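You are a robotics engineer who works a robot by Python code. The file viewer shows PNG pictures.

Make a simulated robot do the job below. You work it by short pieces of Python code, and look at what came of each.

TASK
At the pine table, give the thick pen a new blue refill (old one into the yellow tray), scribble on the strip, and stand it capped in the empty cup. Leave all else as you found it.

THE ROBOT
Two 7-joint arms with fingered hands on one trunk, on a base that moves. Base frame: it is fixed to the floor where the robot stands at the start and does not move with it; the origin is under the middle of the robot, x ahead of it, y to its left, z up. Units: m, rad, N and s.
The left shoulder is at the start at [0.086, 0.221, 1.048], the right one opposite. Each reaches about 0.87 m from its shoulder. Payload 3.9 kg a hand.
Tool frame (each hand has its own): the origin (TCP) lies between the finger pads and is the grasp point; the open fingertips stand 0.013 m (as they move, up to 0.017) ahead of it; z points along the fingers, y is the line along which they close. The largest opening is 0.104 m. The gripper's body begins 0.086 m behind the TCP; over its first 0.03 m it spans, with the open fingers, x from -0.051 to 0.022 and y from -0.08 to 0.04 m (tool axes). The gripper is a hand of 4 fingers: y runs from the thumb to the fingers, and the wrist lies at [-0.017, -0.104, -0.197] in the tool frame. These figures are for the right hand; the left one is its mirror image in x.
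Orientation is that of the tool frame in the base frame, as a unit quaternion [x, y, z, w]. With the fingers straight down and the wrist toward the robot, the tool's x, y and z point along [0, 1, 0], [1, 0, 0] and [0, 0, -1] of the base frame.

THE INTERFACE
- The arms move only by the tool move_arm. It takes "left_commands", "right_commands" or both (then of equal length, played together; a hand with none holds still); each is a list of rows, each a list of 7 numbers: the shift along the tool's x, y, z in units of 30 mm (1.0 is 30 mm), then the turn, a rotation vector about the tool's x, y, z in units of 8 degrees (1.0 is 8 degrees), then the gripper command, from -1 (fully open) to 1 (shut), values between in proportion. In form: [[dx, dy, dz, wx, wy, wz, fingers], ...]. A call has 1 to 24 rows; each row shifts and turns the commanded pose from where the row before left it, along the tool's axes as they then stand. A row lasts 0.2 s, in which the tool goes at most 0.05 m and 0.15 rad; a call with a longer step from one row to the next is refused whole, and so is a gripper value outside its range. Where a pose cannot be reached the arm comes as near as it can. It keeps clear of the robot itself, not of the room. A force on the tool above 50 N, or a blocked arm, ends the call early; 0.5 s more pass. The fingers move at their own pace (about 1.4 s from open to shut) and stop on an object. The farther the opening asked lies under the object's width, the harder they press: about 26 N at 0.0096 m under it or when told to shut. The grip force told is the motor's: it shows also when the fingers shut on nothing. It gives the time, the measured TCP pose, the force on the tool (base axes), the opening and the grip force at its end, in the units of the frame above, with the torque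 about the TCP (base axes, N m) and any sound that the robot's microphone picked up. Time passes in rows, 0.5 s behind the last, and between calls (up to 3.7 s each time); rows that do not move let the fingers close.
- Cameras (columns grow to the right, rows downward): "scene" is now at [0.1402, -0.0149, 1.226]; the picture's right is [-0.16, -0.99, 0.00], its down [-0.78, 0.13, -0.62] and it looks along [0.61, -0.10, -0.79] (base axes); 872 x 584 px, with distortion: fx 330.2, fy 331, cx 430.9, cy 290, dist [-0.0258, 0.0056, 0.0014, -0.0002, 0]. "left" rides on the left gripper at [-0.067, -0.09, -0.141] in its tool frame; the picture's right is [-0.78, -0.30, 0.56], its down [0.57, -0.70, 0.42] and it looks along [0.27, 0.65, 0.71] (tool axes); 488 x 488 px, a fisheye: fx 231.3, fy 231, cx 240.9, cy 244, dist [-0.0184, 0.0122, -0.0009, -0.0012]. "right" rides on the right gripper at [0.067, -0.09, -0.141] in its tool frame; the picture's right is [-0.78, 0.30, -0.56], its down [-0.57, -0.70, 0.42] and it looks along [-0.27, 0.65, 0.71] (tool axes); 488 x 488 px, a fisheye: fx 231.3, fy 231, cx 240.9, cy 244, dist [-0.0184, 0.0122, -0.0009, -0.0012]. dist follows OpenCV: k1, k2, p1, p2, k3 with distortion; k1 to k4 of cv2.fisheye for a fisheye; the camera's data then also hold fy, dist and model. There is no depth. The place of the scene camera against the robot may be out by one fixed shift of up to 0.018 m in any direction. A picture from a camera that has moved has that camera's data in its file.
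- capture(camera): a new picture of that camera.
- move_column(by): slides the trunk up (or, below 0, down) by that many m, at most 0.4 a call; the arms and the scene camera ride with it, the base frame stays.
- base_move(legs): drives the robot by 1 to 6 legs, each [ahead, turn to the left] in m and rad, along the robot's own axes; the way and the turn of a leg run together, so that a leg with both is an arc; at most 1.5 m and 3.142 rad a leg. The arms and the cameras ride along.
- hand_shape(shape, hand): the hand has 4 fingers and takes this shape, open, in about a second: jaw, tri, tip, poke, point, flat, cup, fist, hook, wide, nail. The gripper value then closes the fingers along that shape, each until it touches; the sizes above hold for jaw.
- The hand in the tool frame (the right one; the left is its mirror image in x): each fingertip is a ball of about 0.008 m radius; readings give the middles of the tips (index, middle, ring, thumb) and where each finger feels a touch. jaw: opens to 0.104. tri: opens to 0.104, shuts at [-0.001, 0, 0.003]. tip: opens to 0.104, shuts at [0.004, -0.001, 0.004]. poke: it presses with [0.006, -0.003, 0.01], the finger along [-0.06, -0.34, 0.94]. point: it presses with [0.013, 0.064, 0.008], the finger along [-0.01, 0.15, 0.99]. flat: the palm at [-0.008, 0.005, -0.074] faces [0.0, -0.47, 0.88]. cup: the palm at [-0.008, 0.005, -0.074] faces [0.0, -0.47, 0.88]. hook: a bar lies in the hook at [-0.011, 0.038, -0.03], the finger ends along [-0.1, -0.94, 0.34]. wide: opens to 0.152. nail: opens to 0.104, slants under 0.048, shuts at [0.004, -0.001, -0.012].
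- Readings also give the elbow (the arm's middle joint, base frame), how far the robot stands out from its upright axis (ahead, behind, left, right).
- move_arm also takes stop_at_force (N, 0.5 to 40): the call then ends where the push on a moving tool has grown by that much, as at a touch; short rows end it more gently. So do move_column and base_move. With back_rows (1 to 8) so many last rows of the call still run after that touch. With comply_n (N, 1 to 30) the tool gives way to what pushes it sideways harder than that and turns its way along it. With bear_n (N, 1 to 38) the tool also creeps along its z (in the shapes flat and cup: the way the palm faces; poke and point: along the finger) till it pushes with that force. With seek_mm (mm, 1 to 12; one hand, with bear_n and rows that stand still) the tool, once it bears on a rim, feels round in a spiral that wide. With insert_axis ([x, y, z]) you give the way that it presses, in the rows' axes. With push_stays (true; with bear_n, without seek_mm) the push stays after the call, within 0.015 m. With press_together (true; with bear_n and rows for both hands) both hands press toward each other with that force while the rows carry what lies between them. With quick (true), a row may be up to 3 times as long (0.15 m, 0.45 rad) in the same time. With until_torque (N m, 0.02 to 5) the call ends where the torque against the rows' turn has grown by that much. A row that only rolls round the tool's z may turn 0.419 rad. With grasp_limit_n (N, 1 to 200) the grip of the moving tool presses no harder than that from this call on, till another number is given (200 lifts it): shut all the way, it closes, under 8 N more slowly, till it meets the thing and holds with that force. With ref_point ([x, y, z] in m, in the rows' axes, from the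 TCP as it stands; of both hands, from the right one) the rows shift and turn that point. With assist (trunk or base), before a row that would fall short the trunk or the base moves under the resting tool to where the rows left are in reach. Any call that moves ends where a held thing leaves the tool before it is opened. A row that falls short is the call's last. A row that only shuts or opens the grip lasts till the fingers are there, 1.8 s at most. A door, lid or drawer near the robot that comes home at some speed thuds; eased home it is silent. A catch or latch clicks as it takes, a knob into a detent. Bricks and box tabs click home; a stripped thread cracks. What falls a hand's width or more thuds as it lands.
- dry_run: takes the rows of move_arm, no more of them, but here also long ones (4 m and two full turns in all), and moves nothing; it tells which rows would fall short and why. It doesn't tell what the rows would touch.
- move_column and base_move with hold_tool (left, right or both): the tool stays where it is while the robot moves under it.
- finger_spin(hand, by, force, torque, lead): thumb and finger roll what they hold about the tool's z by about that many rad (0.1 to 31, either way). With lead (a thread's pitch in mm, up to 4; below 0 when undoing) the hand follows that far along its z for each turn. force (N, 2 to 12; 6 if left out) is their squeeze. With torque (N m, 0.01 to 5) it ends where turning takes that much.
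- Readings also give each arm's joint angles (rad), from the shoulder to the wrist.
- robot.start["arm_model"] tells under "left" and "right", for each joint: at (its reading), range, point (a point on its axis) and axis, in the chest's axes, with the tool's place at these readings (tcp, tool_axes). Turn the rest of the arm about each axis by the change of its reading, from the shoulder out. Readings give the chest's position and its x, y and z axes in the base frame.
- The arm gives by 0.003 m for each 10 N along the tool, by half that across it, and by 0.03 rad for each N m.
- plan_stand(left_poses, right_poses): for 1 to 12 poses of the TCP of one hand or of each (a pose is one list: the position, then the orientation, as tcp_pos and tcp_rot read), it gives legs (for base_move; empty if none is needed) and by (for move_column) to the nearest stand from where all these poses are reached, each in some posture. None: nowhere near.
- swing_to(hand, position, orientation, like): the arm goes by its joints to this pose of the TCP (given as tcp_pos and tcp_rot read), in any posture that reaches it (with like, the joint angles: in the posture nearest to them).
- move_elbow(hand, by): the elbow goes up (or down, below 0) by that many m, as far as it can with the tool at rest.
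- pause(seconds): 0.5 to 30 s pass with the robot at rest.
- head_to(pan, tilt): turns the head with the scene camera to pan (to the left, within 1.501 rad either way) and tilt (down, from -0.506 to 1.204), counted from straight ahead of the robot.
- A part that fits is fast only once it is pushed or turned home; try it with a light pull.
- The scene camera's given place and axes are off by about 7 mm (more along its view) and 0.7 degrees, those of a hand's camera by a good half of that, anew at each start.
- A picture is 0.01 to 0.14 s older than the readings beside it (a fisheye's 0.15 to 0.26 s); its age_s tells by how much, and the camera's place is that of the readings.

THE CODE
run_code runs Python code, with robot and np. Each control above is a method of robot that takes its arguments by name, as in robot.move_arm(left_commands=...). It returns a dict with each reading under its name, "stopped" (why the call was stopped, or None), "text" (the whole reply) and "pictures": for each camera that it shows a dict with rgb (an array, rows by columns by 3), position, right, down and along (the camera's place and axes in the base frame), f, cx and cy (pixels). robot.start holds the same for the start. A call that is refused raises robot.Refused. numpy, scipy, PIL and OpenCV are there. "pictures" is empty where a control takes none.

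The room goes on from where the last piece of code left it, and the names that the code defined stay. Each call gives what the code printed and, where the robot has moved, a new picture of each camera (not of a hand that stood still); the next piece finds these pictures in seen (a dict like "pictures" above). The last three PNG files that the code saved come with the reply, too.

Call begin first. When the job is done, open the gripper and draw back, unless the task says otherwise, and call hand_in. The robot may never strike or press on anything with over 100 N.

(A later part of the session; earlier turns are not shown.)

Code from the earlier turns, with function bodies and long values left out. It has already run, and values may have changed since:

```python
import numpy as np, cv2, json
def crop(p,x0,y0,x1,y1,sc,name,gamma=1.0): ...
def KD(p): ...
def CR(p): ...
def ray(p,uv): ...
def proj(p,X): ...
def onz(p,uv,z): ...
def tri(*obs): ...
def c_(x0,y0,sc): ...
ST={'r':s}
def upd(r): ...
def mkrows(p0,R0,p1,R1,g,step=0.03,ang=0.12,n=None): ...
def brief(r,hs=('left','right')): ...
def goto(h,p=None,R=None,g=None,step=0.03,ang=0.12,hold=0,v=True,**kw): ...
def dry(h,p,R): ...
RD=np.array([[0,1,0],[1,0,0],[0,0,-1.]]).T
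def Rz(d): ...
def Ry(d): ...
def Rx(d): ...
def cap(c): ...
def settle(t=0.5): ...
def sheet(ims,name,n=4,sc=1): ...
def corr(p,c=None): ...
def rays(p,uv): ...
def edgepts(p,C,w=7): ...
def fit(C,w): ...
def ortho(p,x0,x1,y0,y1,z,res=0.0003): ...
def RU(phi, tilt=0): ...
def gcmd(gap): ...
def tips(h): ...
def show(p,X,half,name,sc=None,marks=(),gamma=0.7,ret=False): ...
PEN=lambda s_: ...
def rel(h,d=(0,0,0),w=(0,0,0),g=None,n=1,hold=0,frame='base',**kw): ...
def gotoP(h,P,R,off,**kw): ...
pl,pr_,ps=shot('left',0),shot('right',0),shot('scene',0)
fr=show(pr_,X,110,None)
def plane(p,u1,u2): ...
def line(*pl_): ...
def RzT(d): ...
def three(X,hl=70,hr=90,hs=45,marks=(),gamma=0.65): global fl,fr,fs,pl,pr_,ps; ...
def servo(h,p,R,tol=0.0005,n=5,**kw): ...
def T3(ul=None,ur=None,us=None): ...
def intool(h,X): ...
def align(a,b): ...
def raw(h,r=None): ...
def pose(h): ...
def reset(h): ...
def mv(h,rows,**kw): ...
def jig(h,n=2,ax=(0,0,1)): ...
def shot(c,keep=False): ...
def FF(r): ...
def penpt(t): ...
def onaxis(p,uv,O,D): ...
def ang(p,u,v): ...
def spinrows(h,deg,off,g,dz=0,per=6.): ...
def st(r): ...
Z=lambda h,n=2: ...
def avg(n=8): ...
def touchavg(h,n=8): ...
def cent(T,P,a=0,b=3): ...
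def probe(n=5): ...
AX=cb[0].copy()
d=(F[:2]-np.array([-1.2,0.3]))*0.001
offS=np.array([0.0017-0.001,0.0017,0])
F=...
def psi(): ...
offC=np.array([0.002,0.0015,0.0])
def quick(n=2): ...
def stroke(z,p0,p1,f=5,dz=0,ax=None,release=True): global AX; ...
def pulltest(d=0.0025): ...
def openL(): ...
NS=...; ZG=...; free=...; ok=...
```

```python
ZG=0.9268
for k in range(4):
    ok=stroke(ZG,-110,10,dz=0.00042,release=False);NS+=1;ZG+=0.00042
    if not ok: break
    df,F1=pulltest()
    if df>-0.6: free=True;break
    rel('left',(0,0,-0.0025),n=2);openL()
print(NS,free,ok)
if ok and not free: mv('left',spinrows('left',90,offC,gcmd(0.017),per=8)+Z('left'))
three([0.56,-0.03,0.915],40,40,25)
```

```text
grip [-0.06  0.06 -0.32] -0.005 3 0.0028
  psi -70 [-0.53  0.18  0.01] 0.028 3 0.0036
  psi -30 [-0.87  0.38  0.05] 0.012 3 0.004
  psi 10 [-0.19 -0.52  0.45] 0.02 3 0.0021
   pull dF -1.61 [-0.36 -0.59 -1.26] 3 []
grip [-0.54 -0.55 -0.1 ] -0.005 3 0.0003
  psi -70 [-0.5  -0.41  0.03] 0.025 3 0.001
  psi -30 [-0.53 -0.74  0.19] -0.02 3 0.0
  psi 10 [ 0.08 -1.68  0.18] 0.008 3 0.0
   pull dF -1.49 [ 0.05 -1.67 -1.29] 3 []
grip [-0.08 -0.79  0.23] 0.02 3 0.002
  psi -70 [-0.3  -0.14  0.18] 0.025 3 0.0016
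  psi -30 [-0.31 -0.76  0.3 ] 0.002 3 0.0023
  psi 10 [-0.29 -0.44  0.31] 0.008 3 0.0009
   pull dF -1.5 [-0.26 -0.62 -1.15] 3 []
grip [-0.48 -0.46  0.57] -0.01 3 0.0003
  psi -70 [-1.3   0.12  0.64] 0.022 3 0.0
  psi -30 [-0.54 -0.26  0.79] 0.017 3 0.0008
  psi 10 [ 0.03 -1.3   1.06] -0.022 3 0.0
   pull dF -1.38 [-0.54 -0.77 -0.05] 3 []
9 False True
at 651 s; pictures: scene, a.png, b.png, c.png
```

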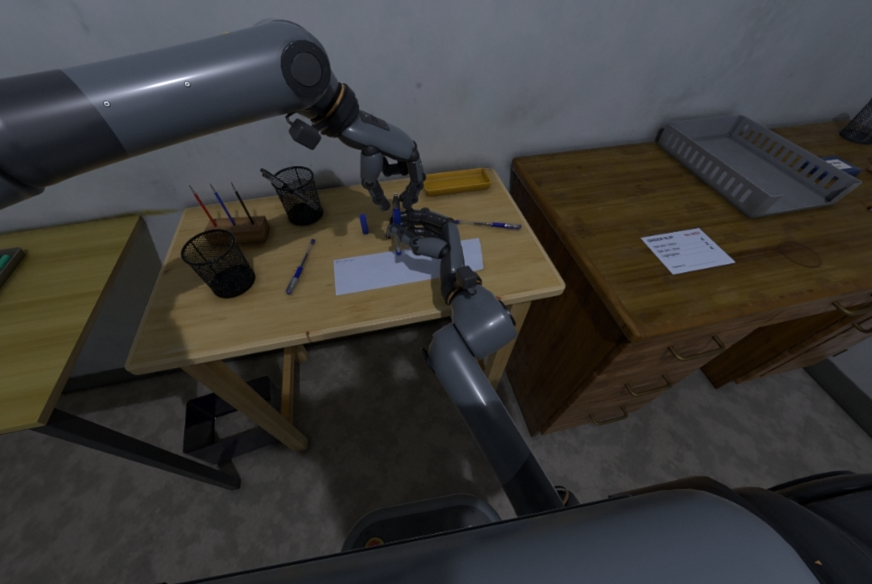

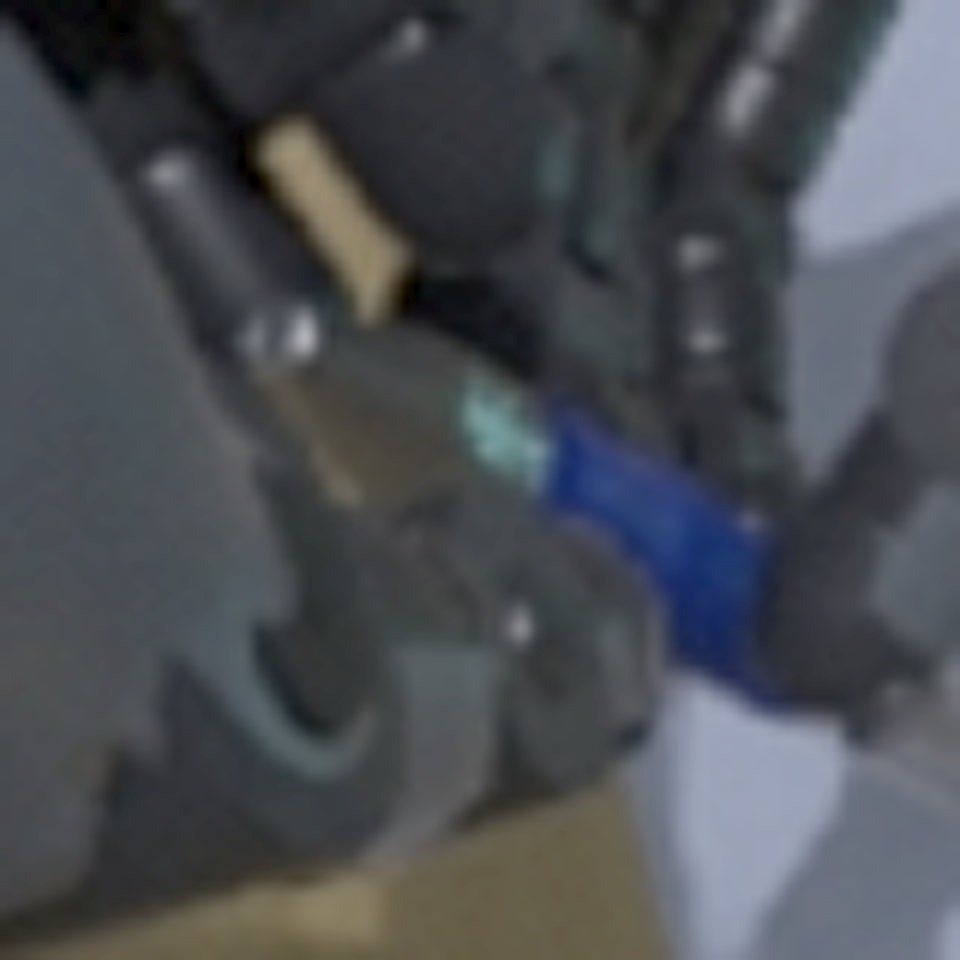

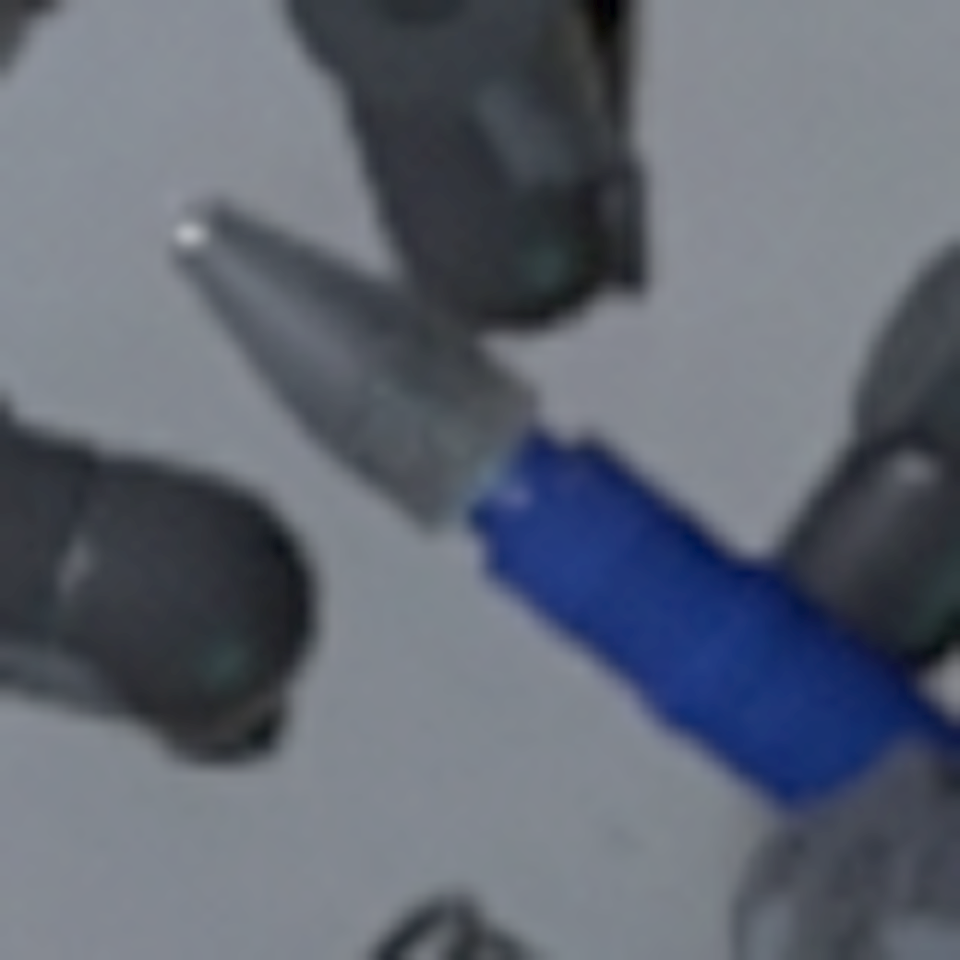

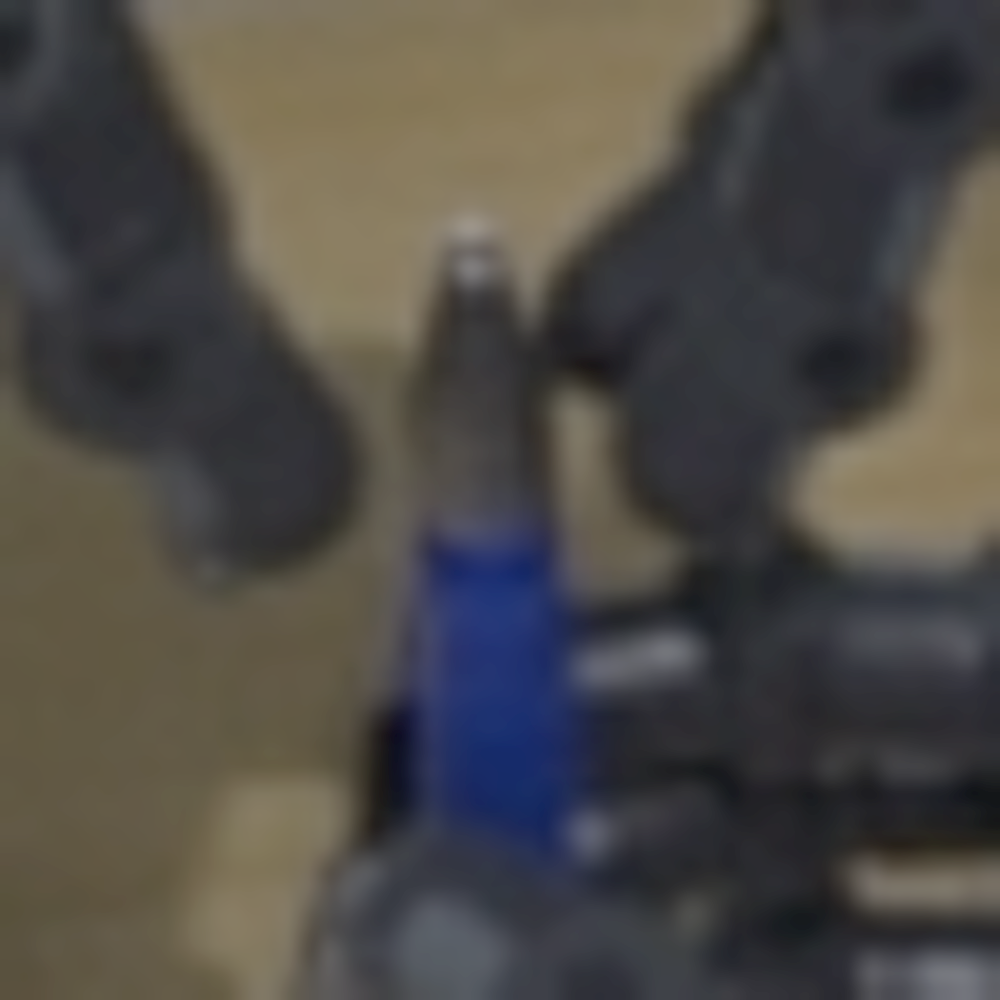

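```python
ZG=0.9283;AX[:2]+=np.array([-0.0003,-0.0004])
for k in range(4):
    ok=stroke(ZG,-110,10,dz=0.0005,release=False);NS+=1;ZG+=0.00042
    if not ok: break
    df,F1=pulltest(0.0035)
    if F1[2]>-0.6:
        rel('left',(0,0,0.002),hold=1);F1,_,n=quick(3);print('more',F1,n)
        if F1[2]>-0.8: free=True;break
        rel('left',(0,0,-0.002))
    rel('left',(0,0,-0.0035),n=2);openL()
print(NS,free,ok)
if ok and not free: mv('left',spinrows('left',90,offC,gcmd(0.017),per=8)+Z('left'))
three([0.56,-0.03,0.915],40,40,25)
```

```text
grip [0.15 0.22 0.  ] -0.005 3 0.0025
  psi -70 [-0.16  0.22  0.12] 0.012 3 0.0023
  psi -30 [-0.31  0.16  0.15] 0.01 3 0.0021
  psi 10 [-0.81 -0.2   0.38] -0.008 3 0.0015
   pull dF -0.45 [-0.71  0.   -0.17] 3 []
more [-0.23   -0.0483  0.03  ] 3
10 True True
at 670 s; pictures: scene, left, a.png, b.png, c.png
```

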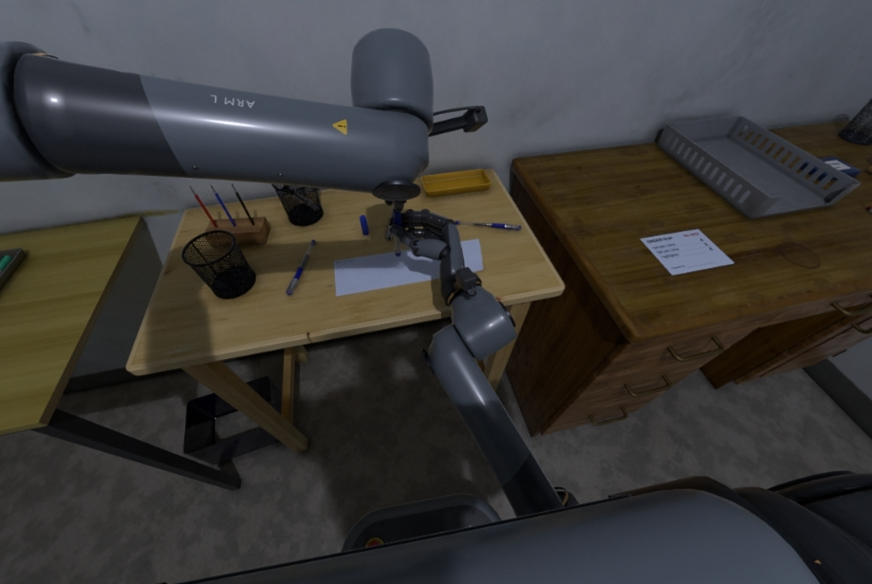

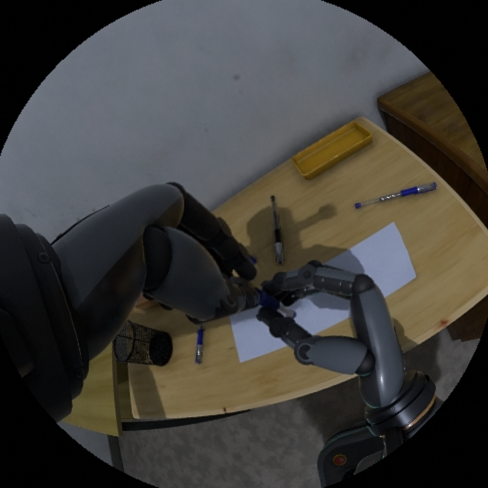

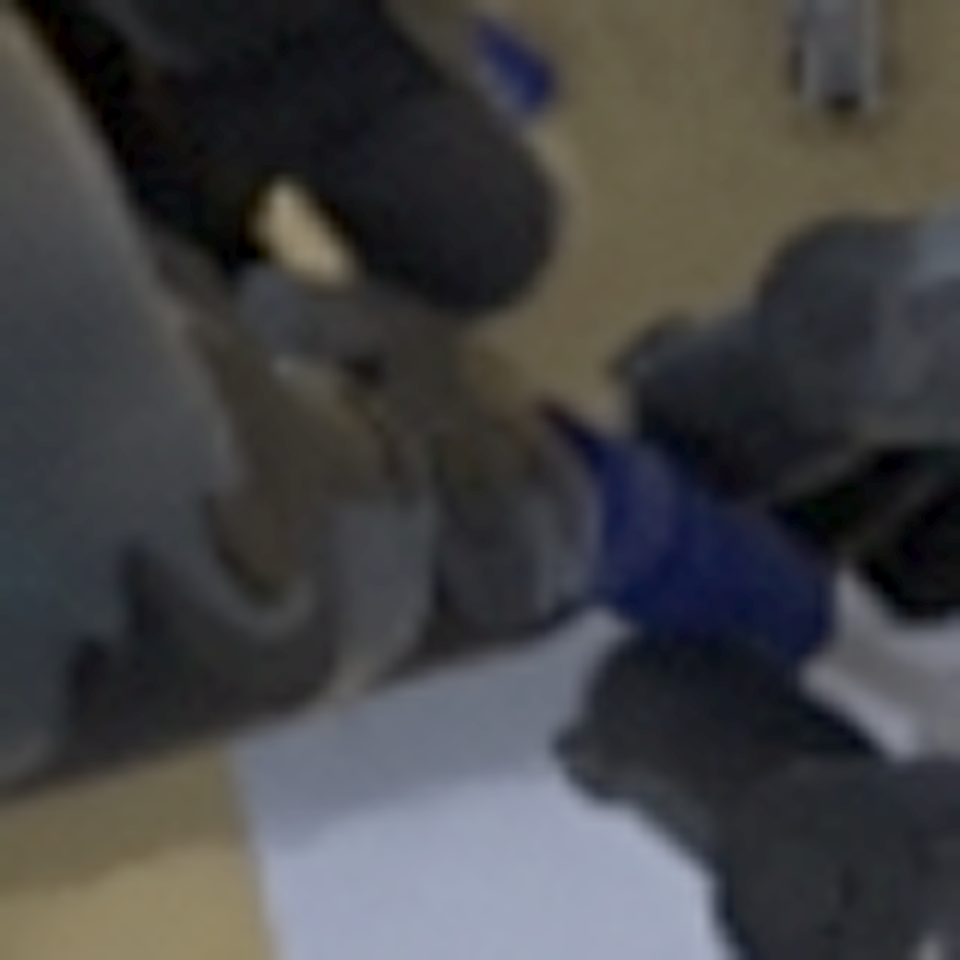

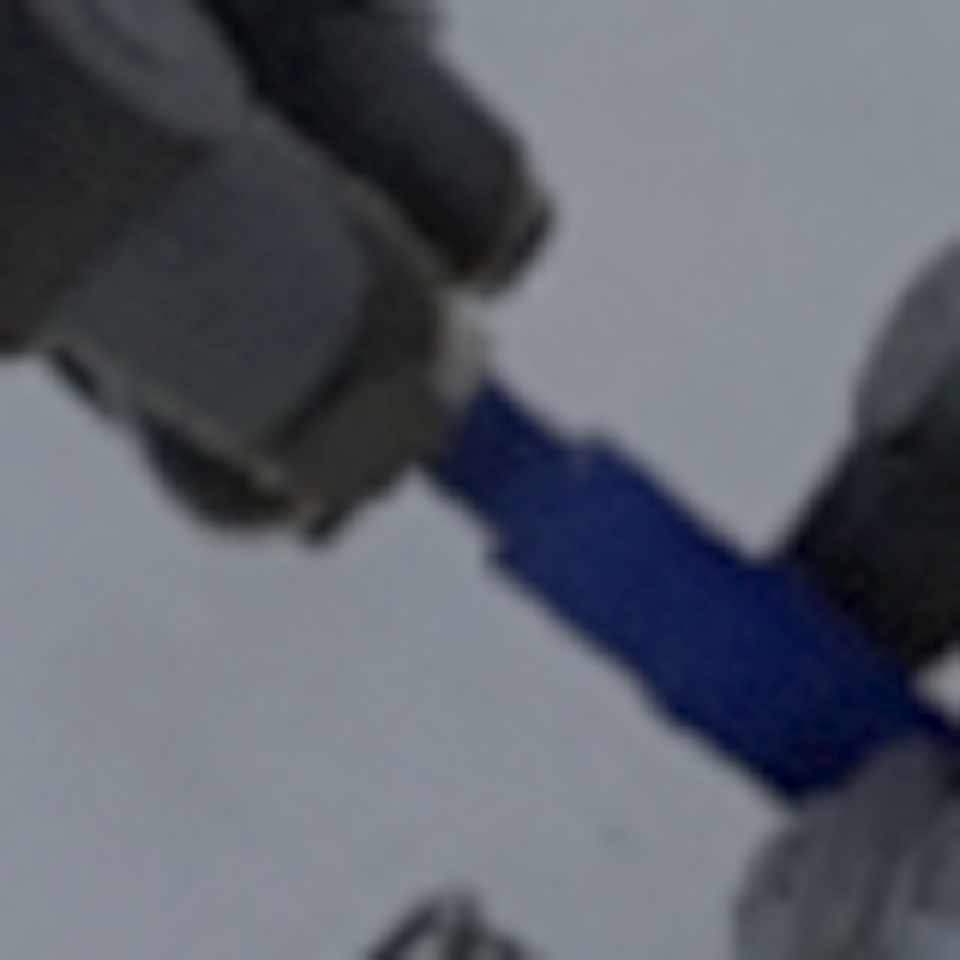

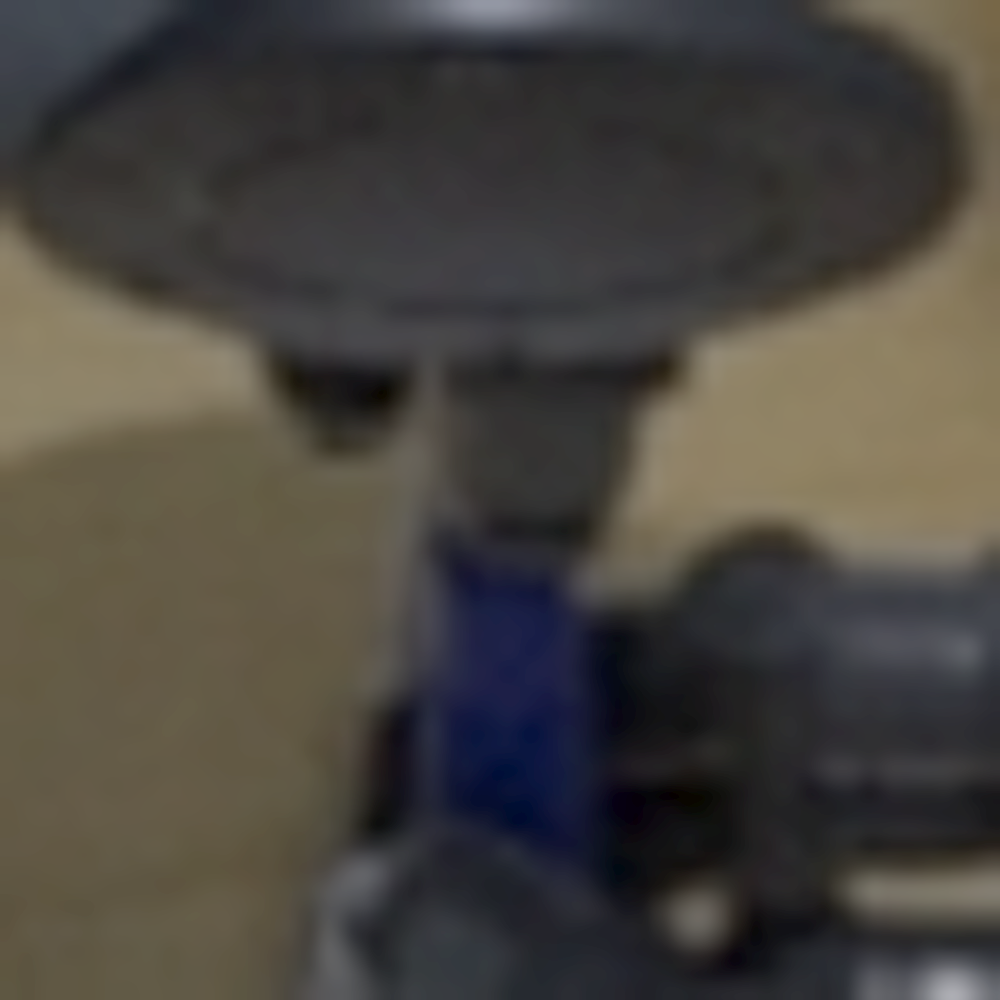

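```python
import inspect
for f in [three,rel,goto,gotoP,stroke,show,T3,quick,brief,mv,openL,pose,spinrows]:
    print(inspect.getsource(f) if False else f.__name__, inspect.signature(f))
print(pose('left'),pose('right'))
print(psi())
three(np.array([0.5606,-0.0296,0.925]),0.04,0.04,0.04)
```

```text
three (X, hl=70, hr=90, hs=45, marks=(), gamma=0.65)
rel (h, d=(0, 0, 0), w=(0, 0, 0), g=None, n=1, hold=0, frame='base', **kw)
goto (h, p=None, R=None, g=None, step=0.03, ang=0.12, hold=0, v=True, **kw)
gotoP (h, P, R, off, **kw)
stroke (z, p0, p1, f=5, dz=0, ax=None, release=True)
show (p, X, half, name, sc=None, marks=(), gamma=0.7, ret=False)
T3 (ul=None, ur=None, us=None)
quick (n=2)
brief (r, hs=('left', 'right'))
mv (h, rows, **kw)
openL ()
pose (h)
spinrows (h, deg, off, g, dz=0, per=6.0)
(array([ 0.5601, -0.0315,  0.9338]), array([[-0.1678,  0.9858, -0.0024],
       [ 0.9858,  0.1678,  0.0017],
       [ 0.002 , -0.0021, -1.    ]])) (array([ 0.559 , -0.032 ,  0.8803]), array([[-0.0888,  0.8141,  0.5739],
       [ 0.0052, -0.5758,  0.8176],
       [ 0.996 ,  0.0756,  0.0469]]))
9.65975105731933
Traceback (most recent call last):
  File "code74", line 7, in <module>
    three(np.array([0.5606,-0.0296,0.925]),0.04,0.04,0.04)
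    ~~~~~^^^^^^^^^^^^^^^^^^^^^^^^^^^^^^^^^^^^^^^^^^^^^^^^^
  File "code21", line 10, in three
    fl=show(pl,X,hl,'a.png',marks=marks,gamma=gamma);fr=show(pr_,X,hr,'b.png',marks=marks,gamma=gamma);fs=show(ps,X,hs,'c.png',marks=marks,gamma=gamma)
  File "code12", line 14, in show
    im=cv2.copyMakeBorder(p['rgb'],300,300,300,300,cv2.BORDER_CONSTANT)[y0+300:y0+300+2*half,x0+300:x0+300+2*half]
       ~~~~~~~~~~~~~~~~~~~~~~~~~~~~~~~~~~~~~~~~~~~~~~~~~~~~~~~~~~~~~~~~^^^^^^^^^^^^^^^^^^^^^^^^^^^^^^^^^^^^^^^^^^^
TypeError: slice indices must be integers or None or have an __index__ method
at 670 s; pictures: none, as the robot has not moved
```

```python
three(np.array([0.5606,-0.0296,0.925]))
```

```text
at 670 s; pictures: a.png, b.png, c.png
```

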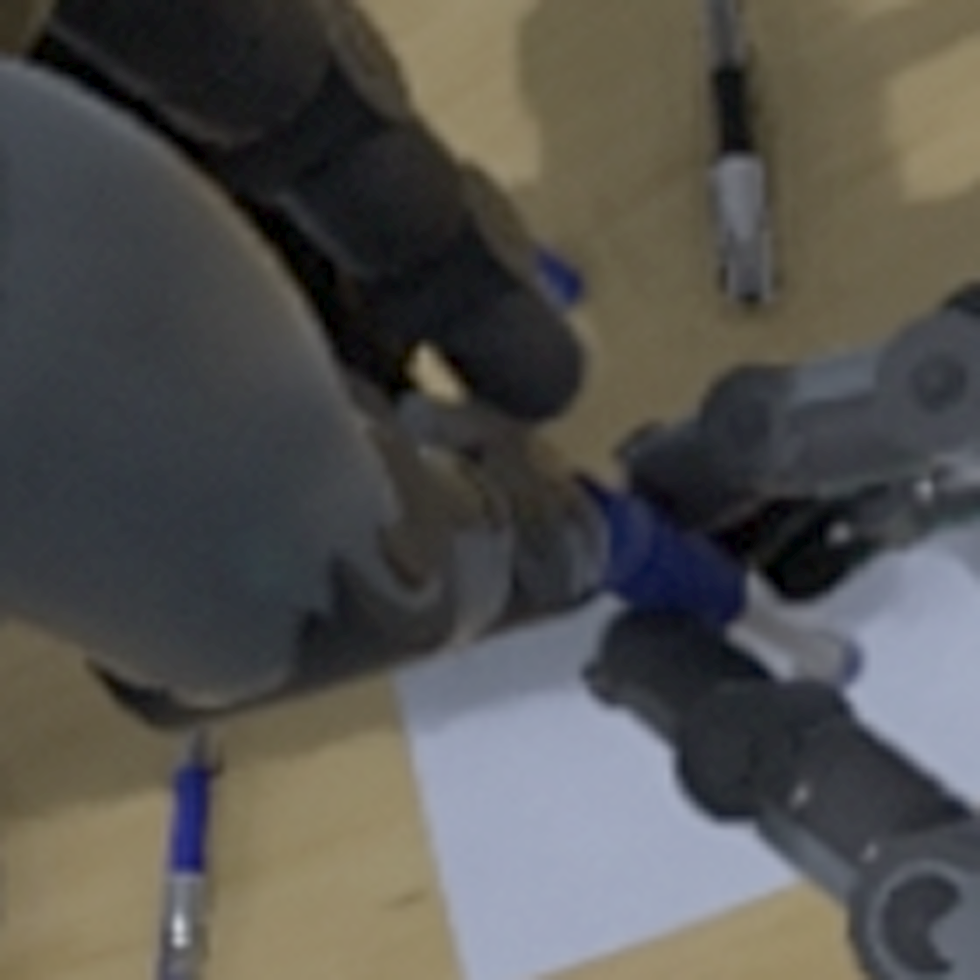

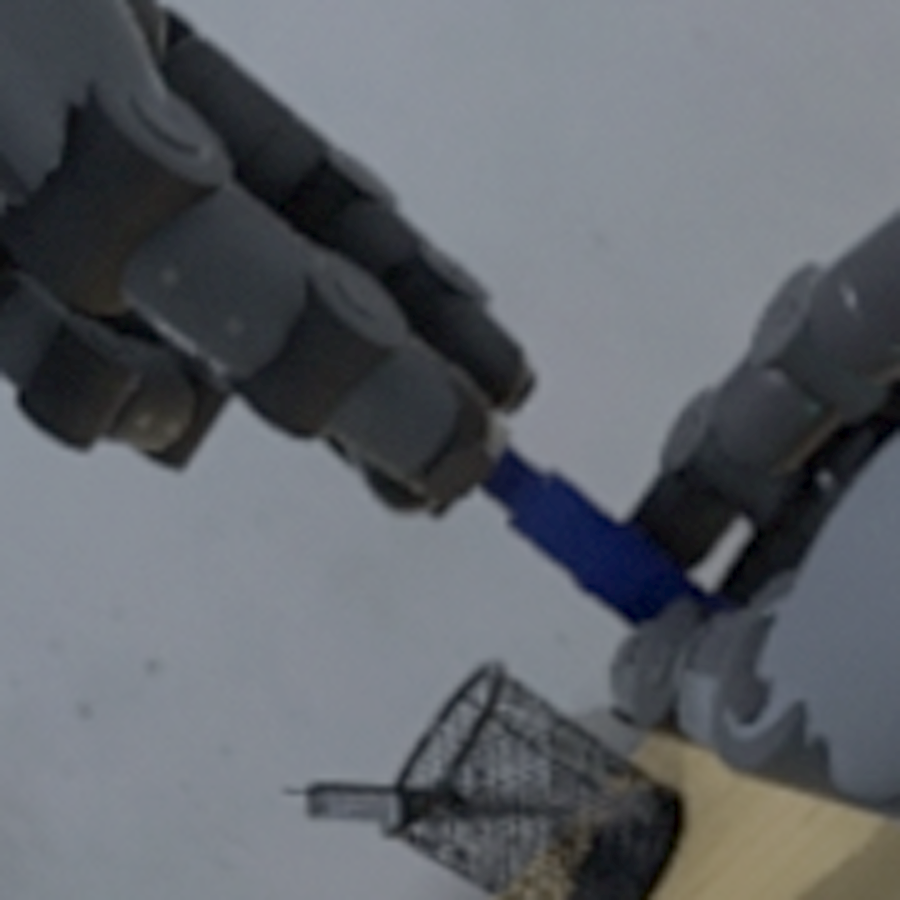

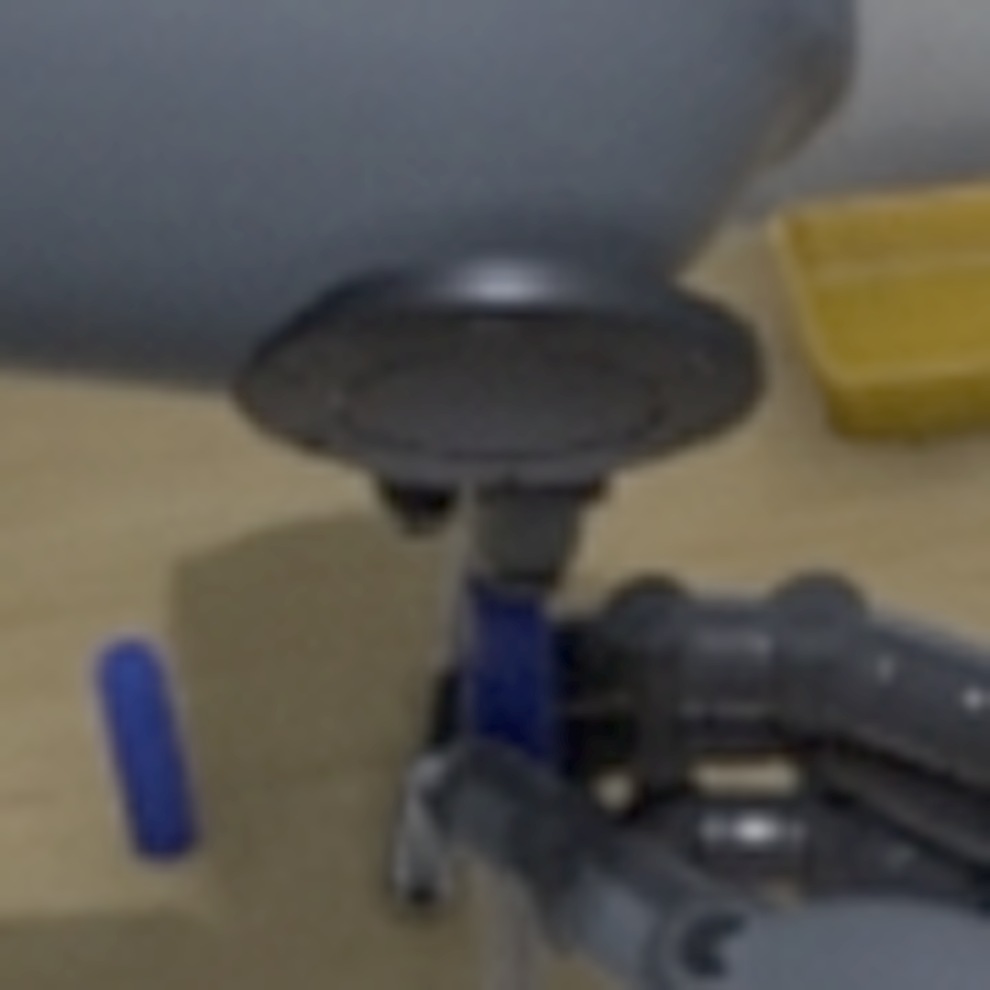

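```python
CONEOFF=(pose('left'),pose('right'))
print(quick())
for k in range(3):
    r=rel('left',d=(0,0,0.005),n=2,hold=1)
    print(quick())
three(np.array([0.5606,-0.0296,0.935]))
```

```text
(array([ 0.    , -0.06  ,  0.0975]), np.float64(0.0125), 3)
(array([-0.1825, -0.0175,  0.0225]), np.float64(-0.005000000000000001), 3)
(array([ 0.1025, -0.1025, -0.1825]), np.float64(-0.0075), 3)
(array([-0.055 , -0.0675, -0.115 ]), np.float64(-0.0175), 3)
at 676 s; pictures: scene, left, a.png, b.png, c.png
```

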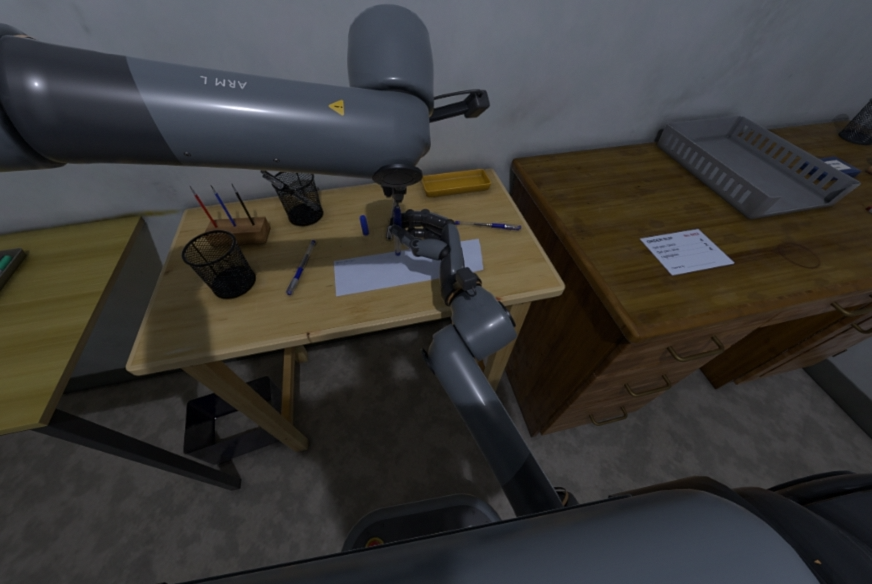

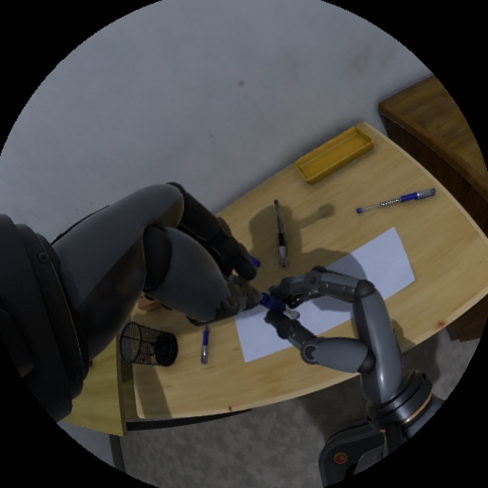

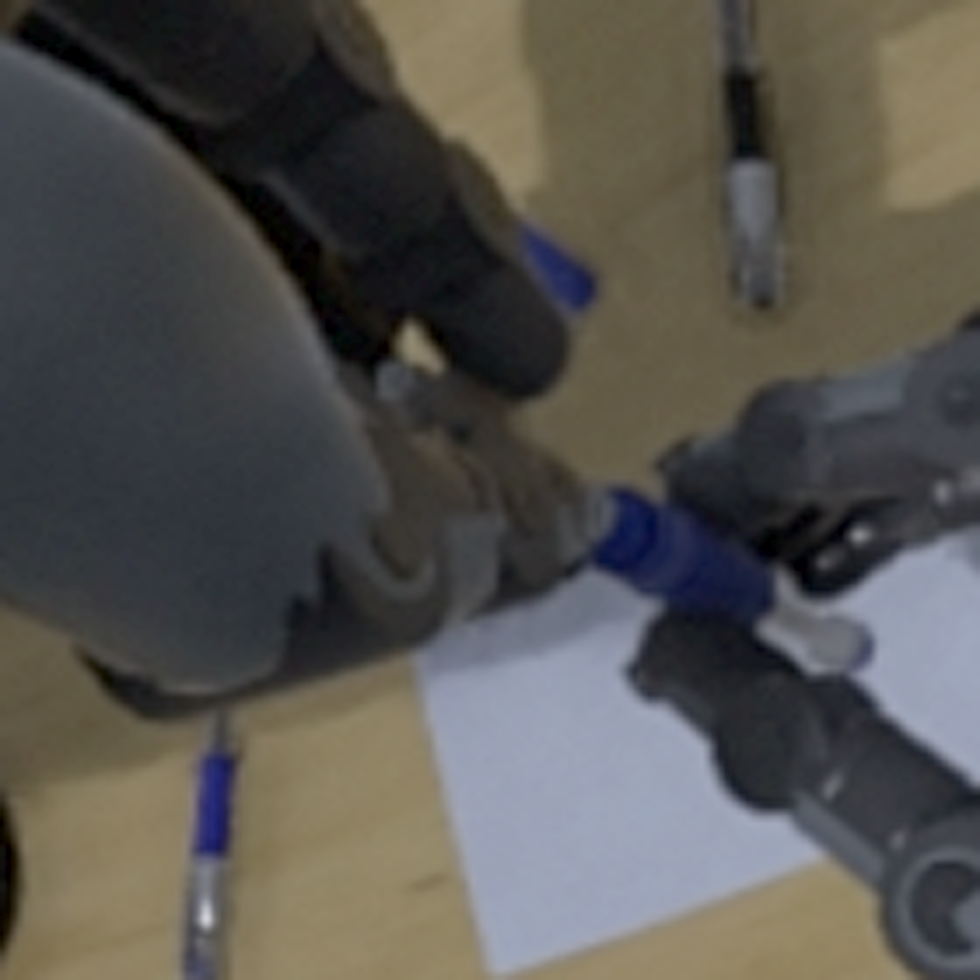

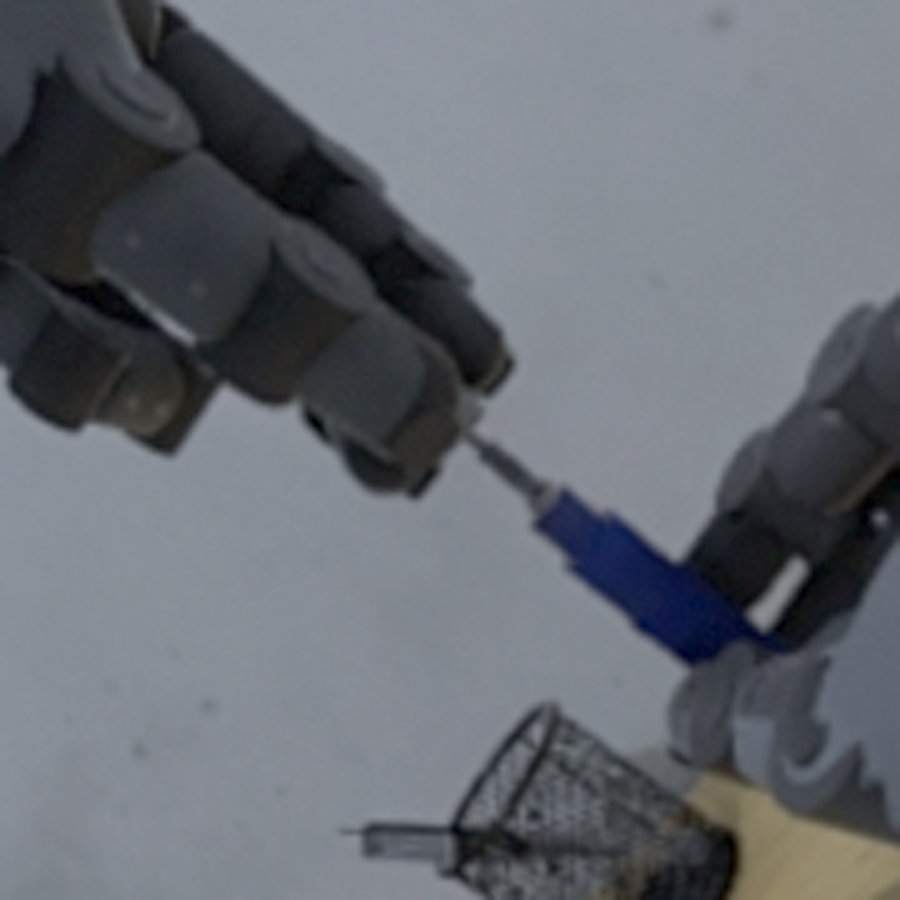

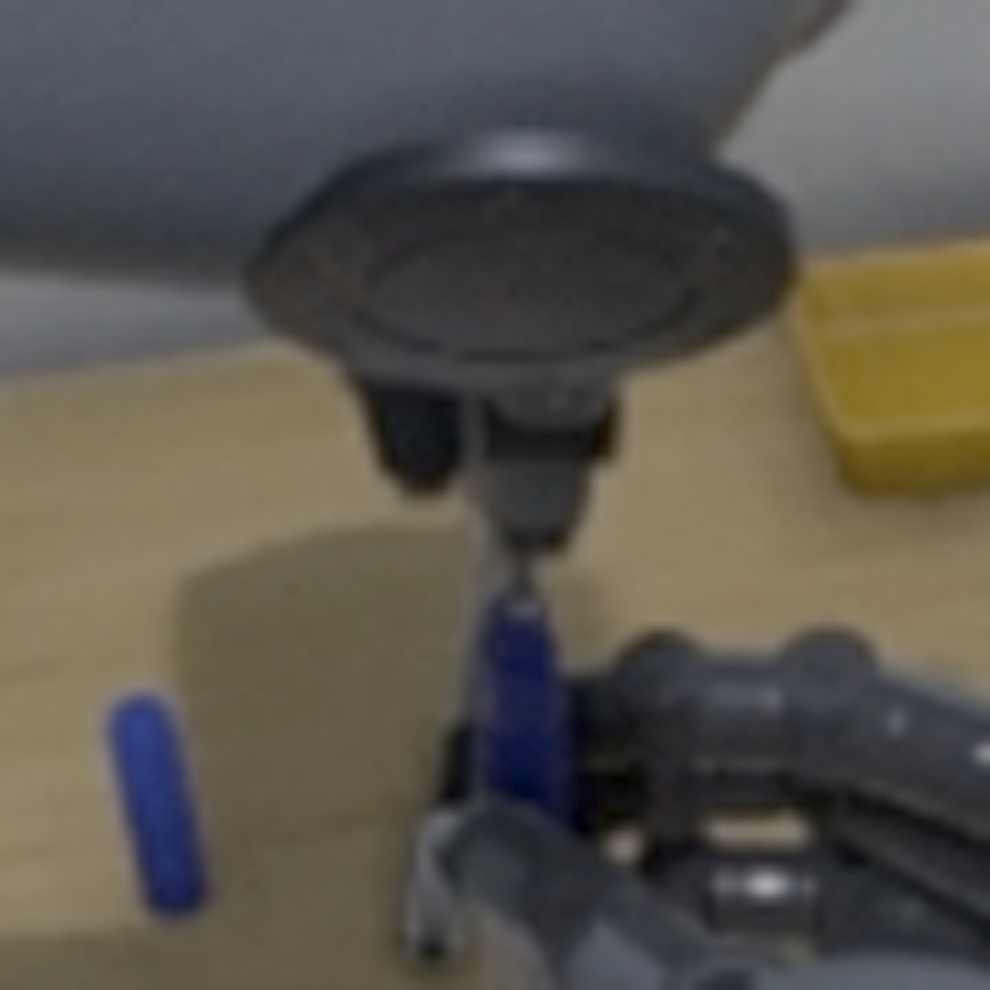

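```python
r=rel('left',d=(0,0,0.012),n=3,hold=1)
print(quick())
r=rel('left',d=(0,0,0.02),n=3,hold=1)
print(quick(),pose('left')[0])
three(np.array([0.5606,-0.0296,0.94]),hl=50,hr=70,hs=35)
```

```text
(array([-0.06  , -0.105 , -0.0925]), np.float64(-0.015000000000000001), 3)
(array([-0.0475,  0.035 ,  0.105 ]), np.float64(-0.02), 3) [ 0.5602 -0.0317  0.9808]
at 680 s; pictures: scene, left, a.png, b.png, c.png
```

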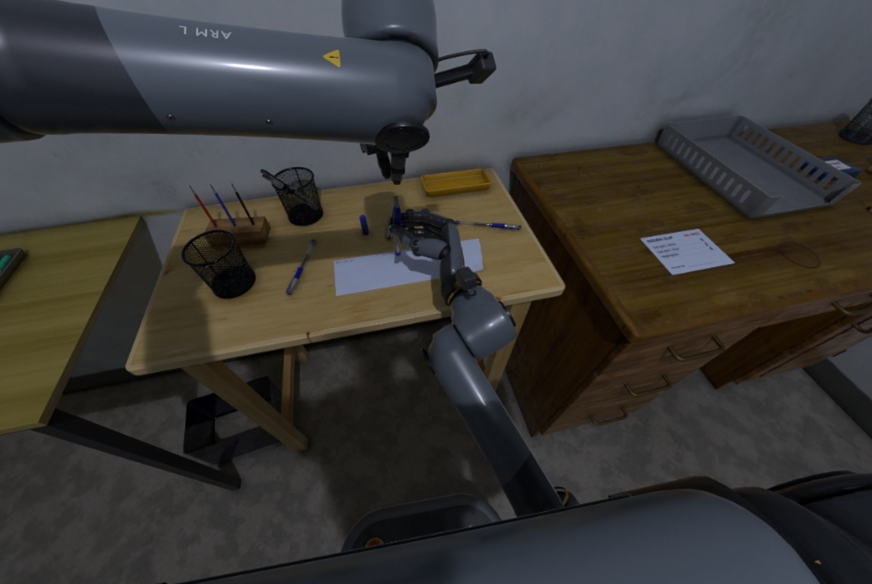

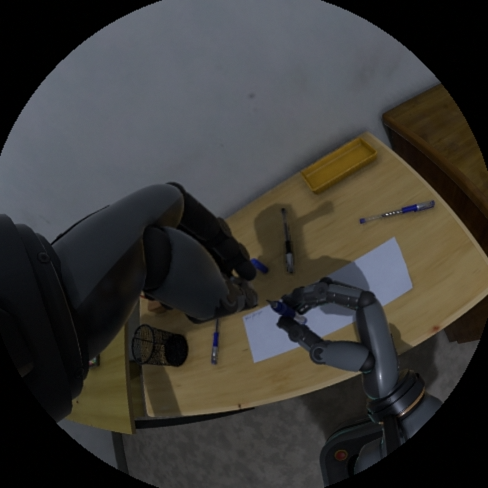

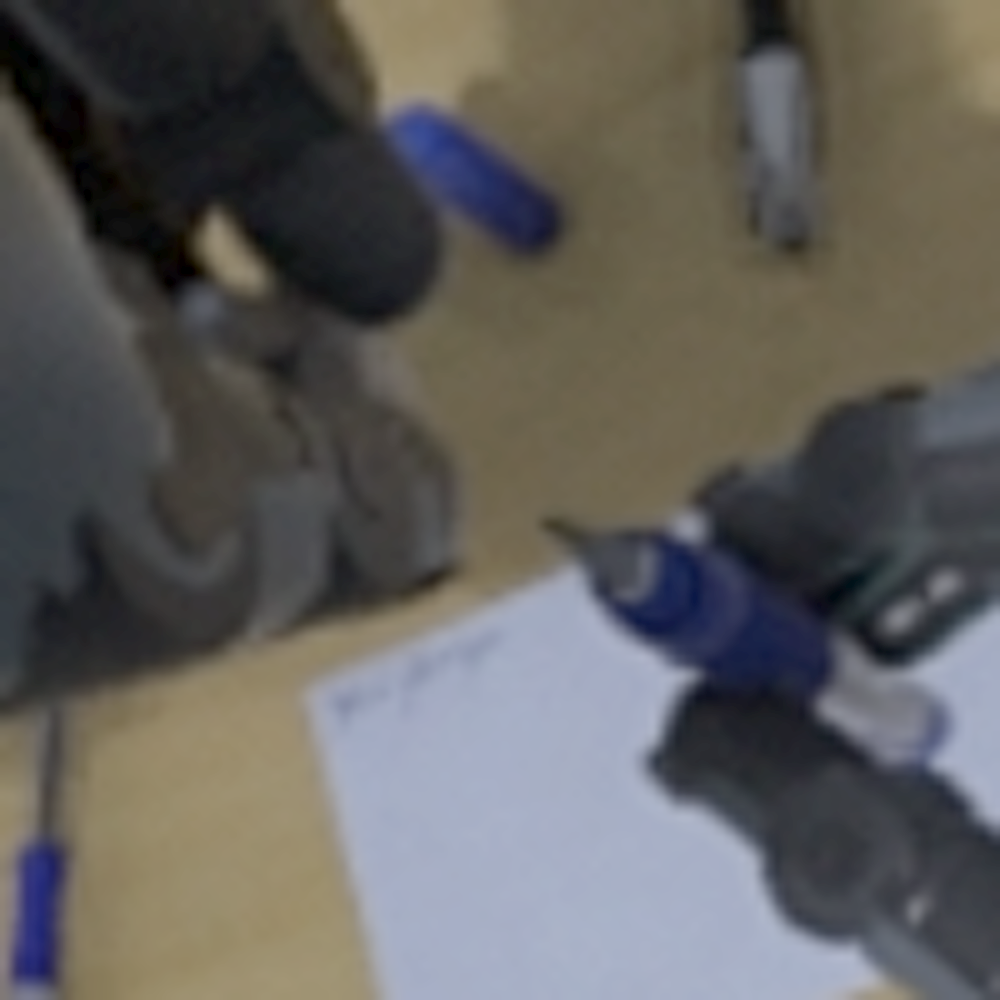

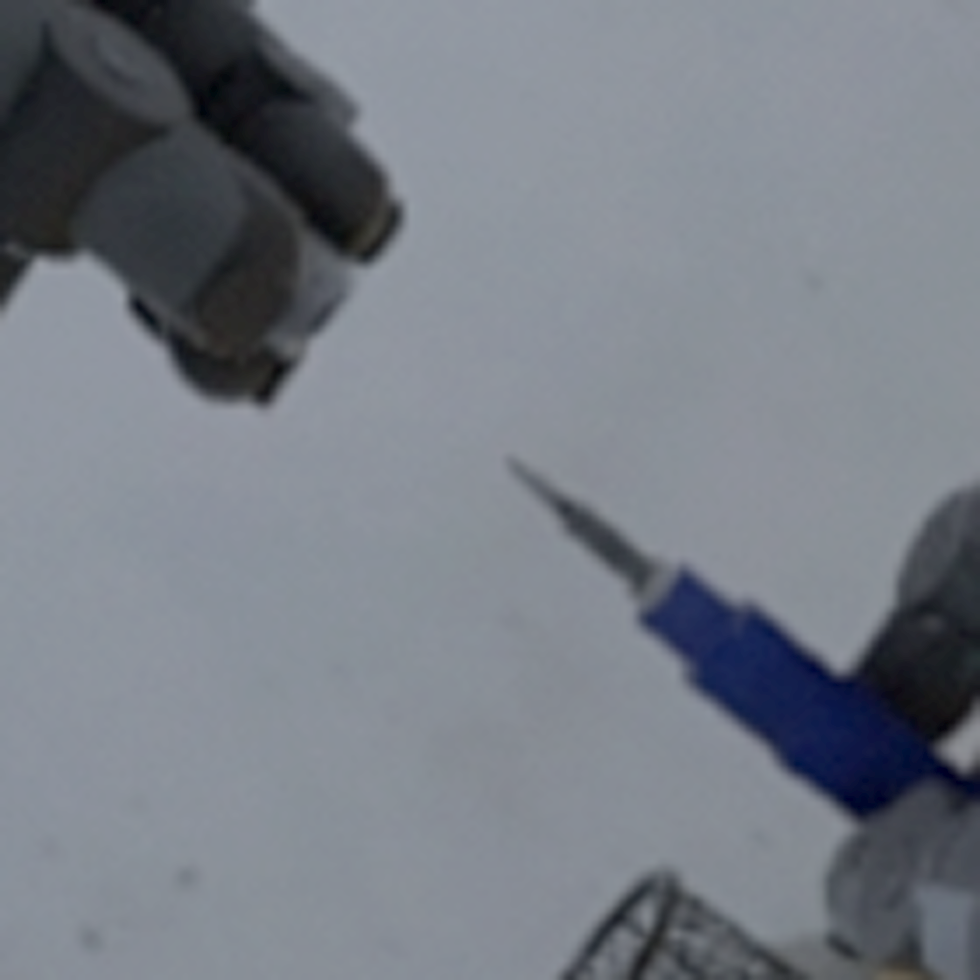

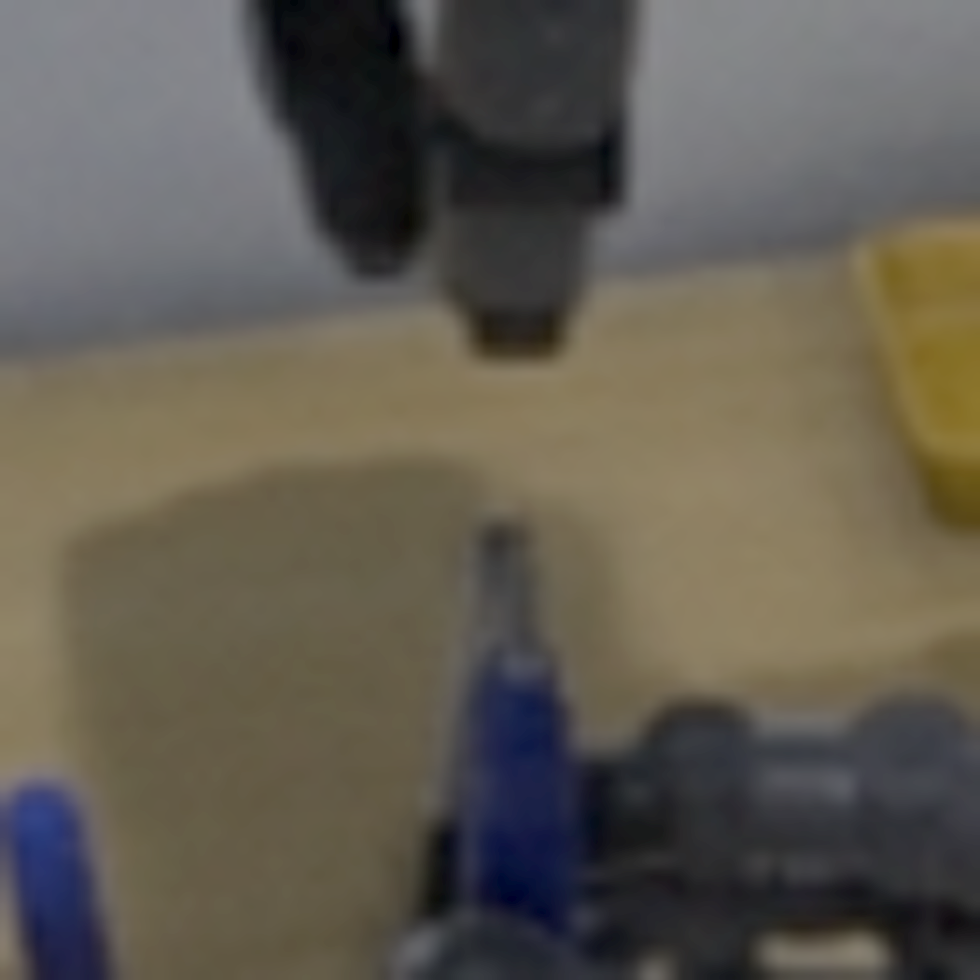

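```python
REF1=dict(pl=pl,pr=pr_,ps=ps,L=pose('left'),R=pose('right'))
print(T3((545,520),(508,458),(503,520)))
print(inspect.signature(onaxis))
P0=pose('right')
for nm,uv in dict(tip=(508,458),neck=(562,505),tube=(652,578),stub=(664,594),sleeve=(718,636),rubber=(815,720)).items():
    try:
        print(nm,onaxis(corr(pr_),fr(uv),np.array([AX[0],AX[1],0.912]),np.array([0,0,1.])))
    except Exception as e: print(nm,e)
gotoP('left',np.array([AX[0],AX[1],0.981]),Rz(-60)@RD,np.array([0.002,0.0015,0]),ang=0.1,hold=2)
three(np.array([0.5606,-0.0296,0.96]),hl=50,hr=70,hs=35)
```

```text
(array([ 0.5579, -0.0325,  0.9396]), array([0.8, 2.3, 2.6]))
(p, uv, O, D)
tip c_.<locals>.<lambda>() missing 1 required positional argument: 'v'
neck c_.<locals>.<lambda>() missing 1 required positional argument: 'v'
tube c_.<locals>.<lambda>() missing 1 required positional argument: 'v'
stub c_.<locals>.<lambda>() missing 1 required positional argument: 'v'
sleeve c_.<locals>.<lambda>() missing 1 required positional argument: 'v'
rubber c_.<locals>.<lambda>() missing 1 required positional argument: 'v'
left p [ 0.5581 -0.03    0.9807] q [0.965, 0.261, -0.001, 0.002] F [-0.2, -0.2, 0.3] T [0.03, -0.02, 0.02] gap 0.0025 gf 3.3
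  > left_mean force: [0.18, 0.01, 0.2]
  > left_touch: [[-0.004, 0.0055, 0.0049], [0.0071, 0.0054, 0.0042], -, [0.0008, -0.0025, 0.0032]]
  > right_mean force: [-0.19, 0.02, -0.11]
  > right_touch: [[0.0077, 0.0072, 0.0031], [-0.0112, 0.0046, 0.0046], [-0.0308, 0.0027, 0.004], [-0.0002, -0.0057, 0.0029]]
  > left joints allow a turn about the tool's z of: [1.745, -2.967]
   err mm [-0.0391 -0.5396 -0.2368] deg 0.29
at 683 s; pictures: scene, left, a.png, b.png, c.png
```

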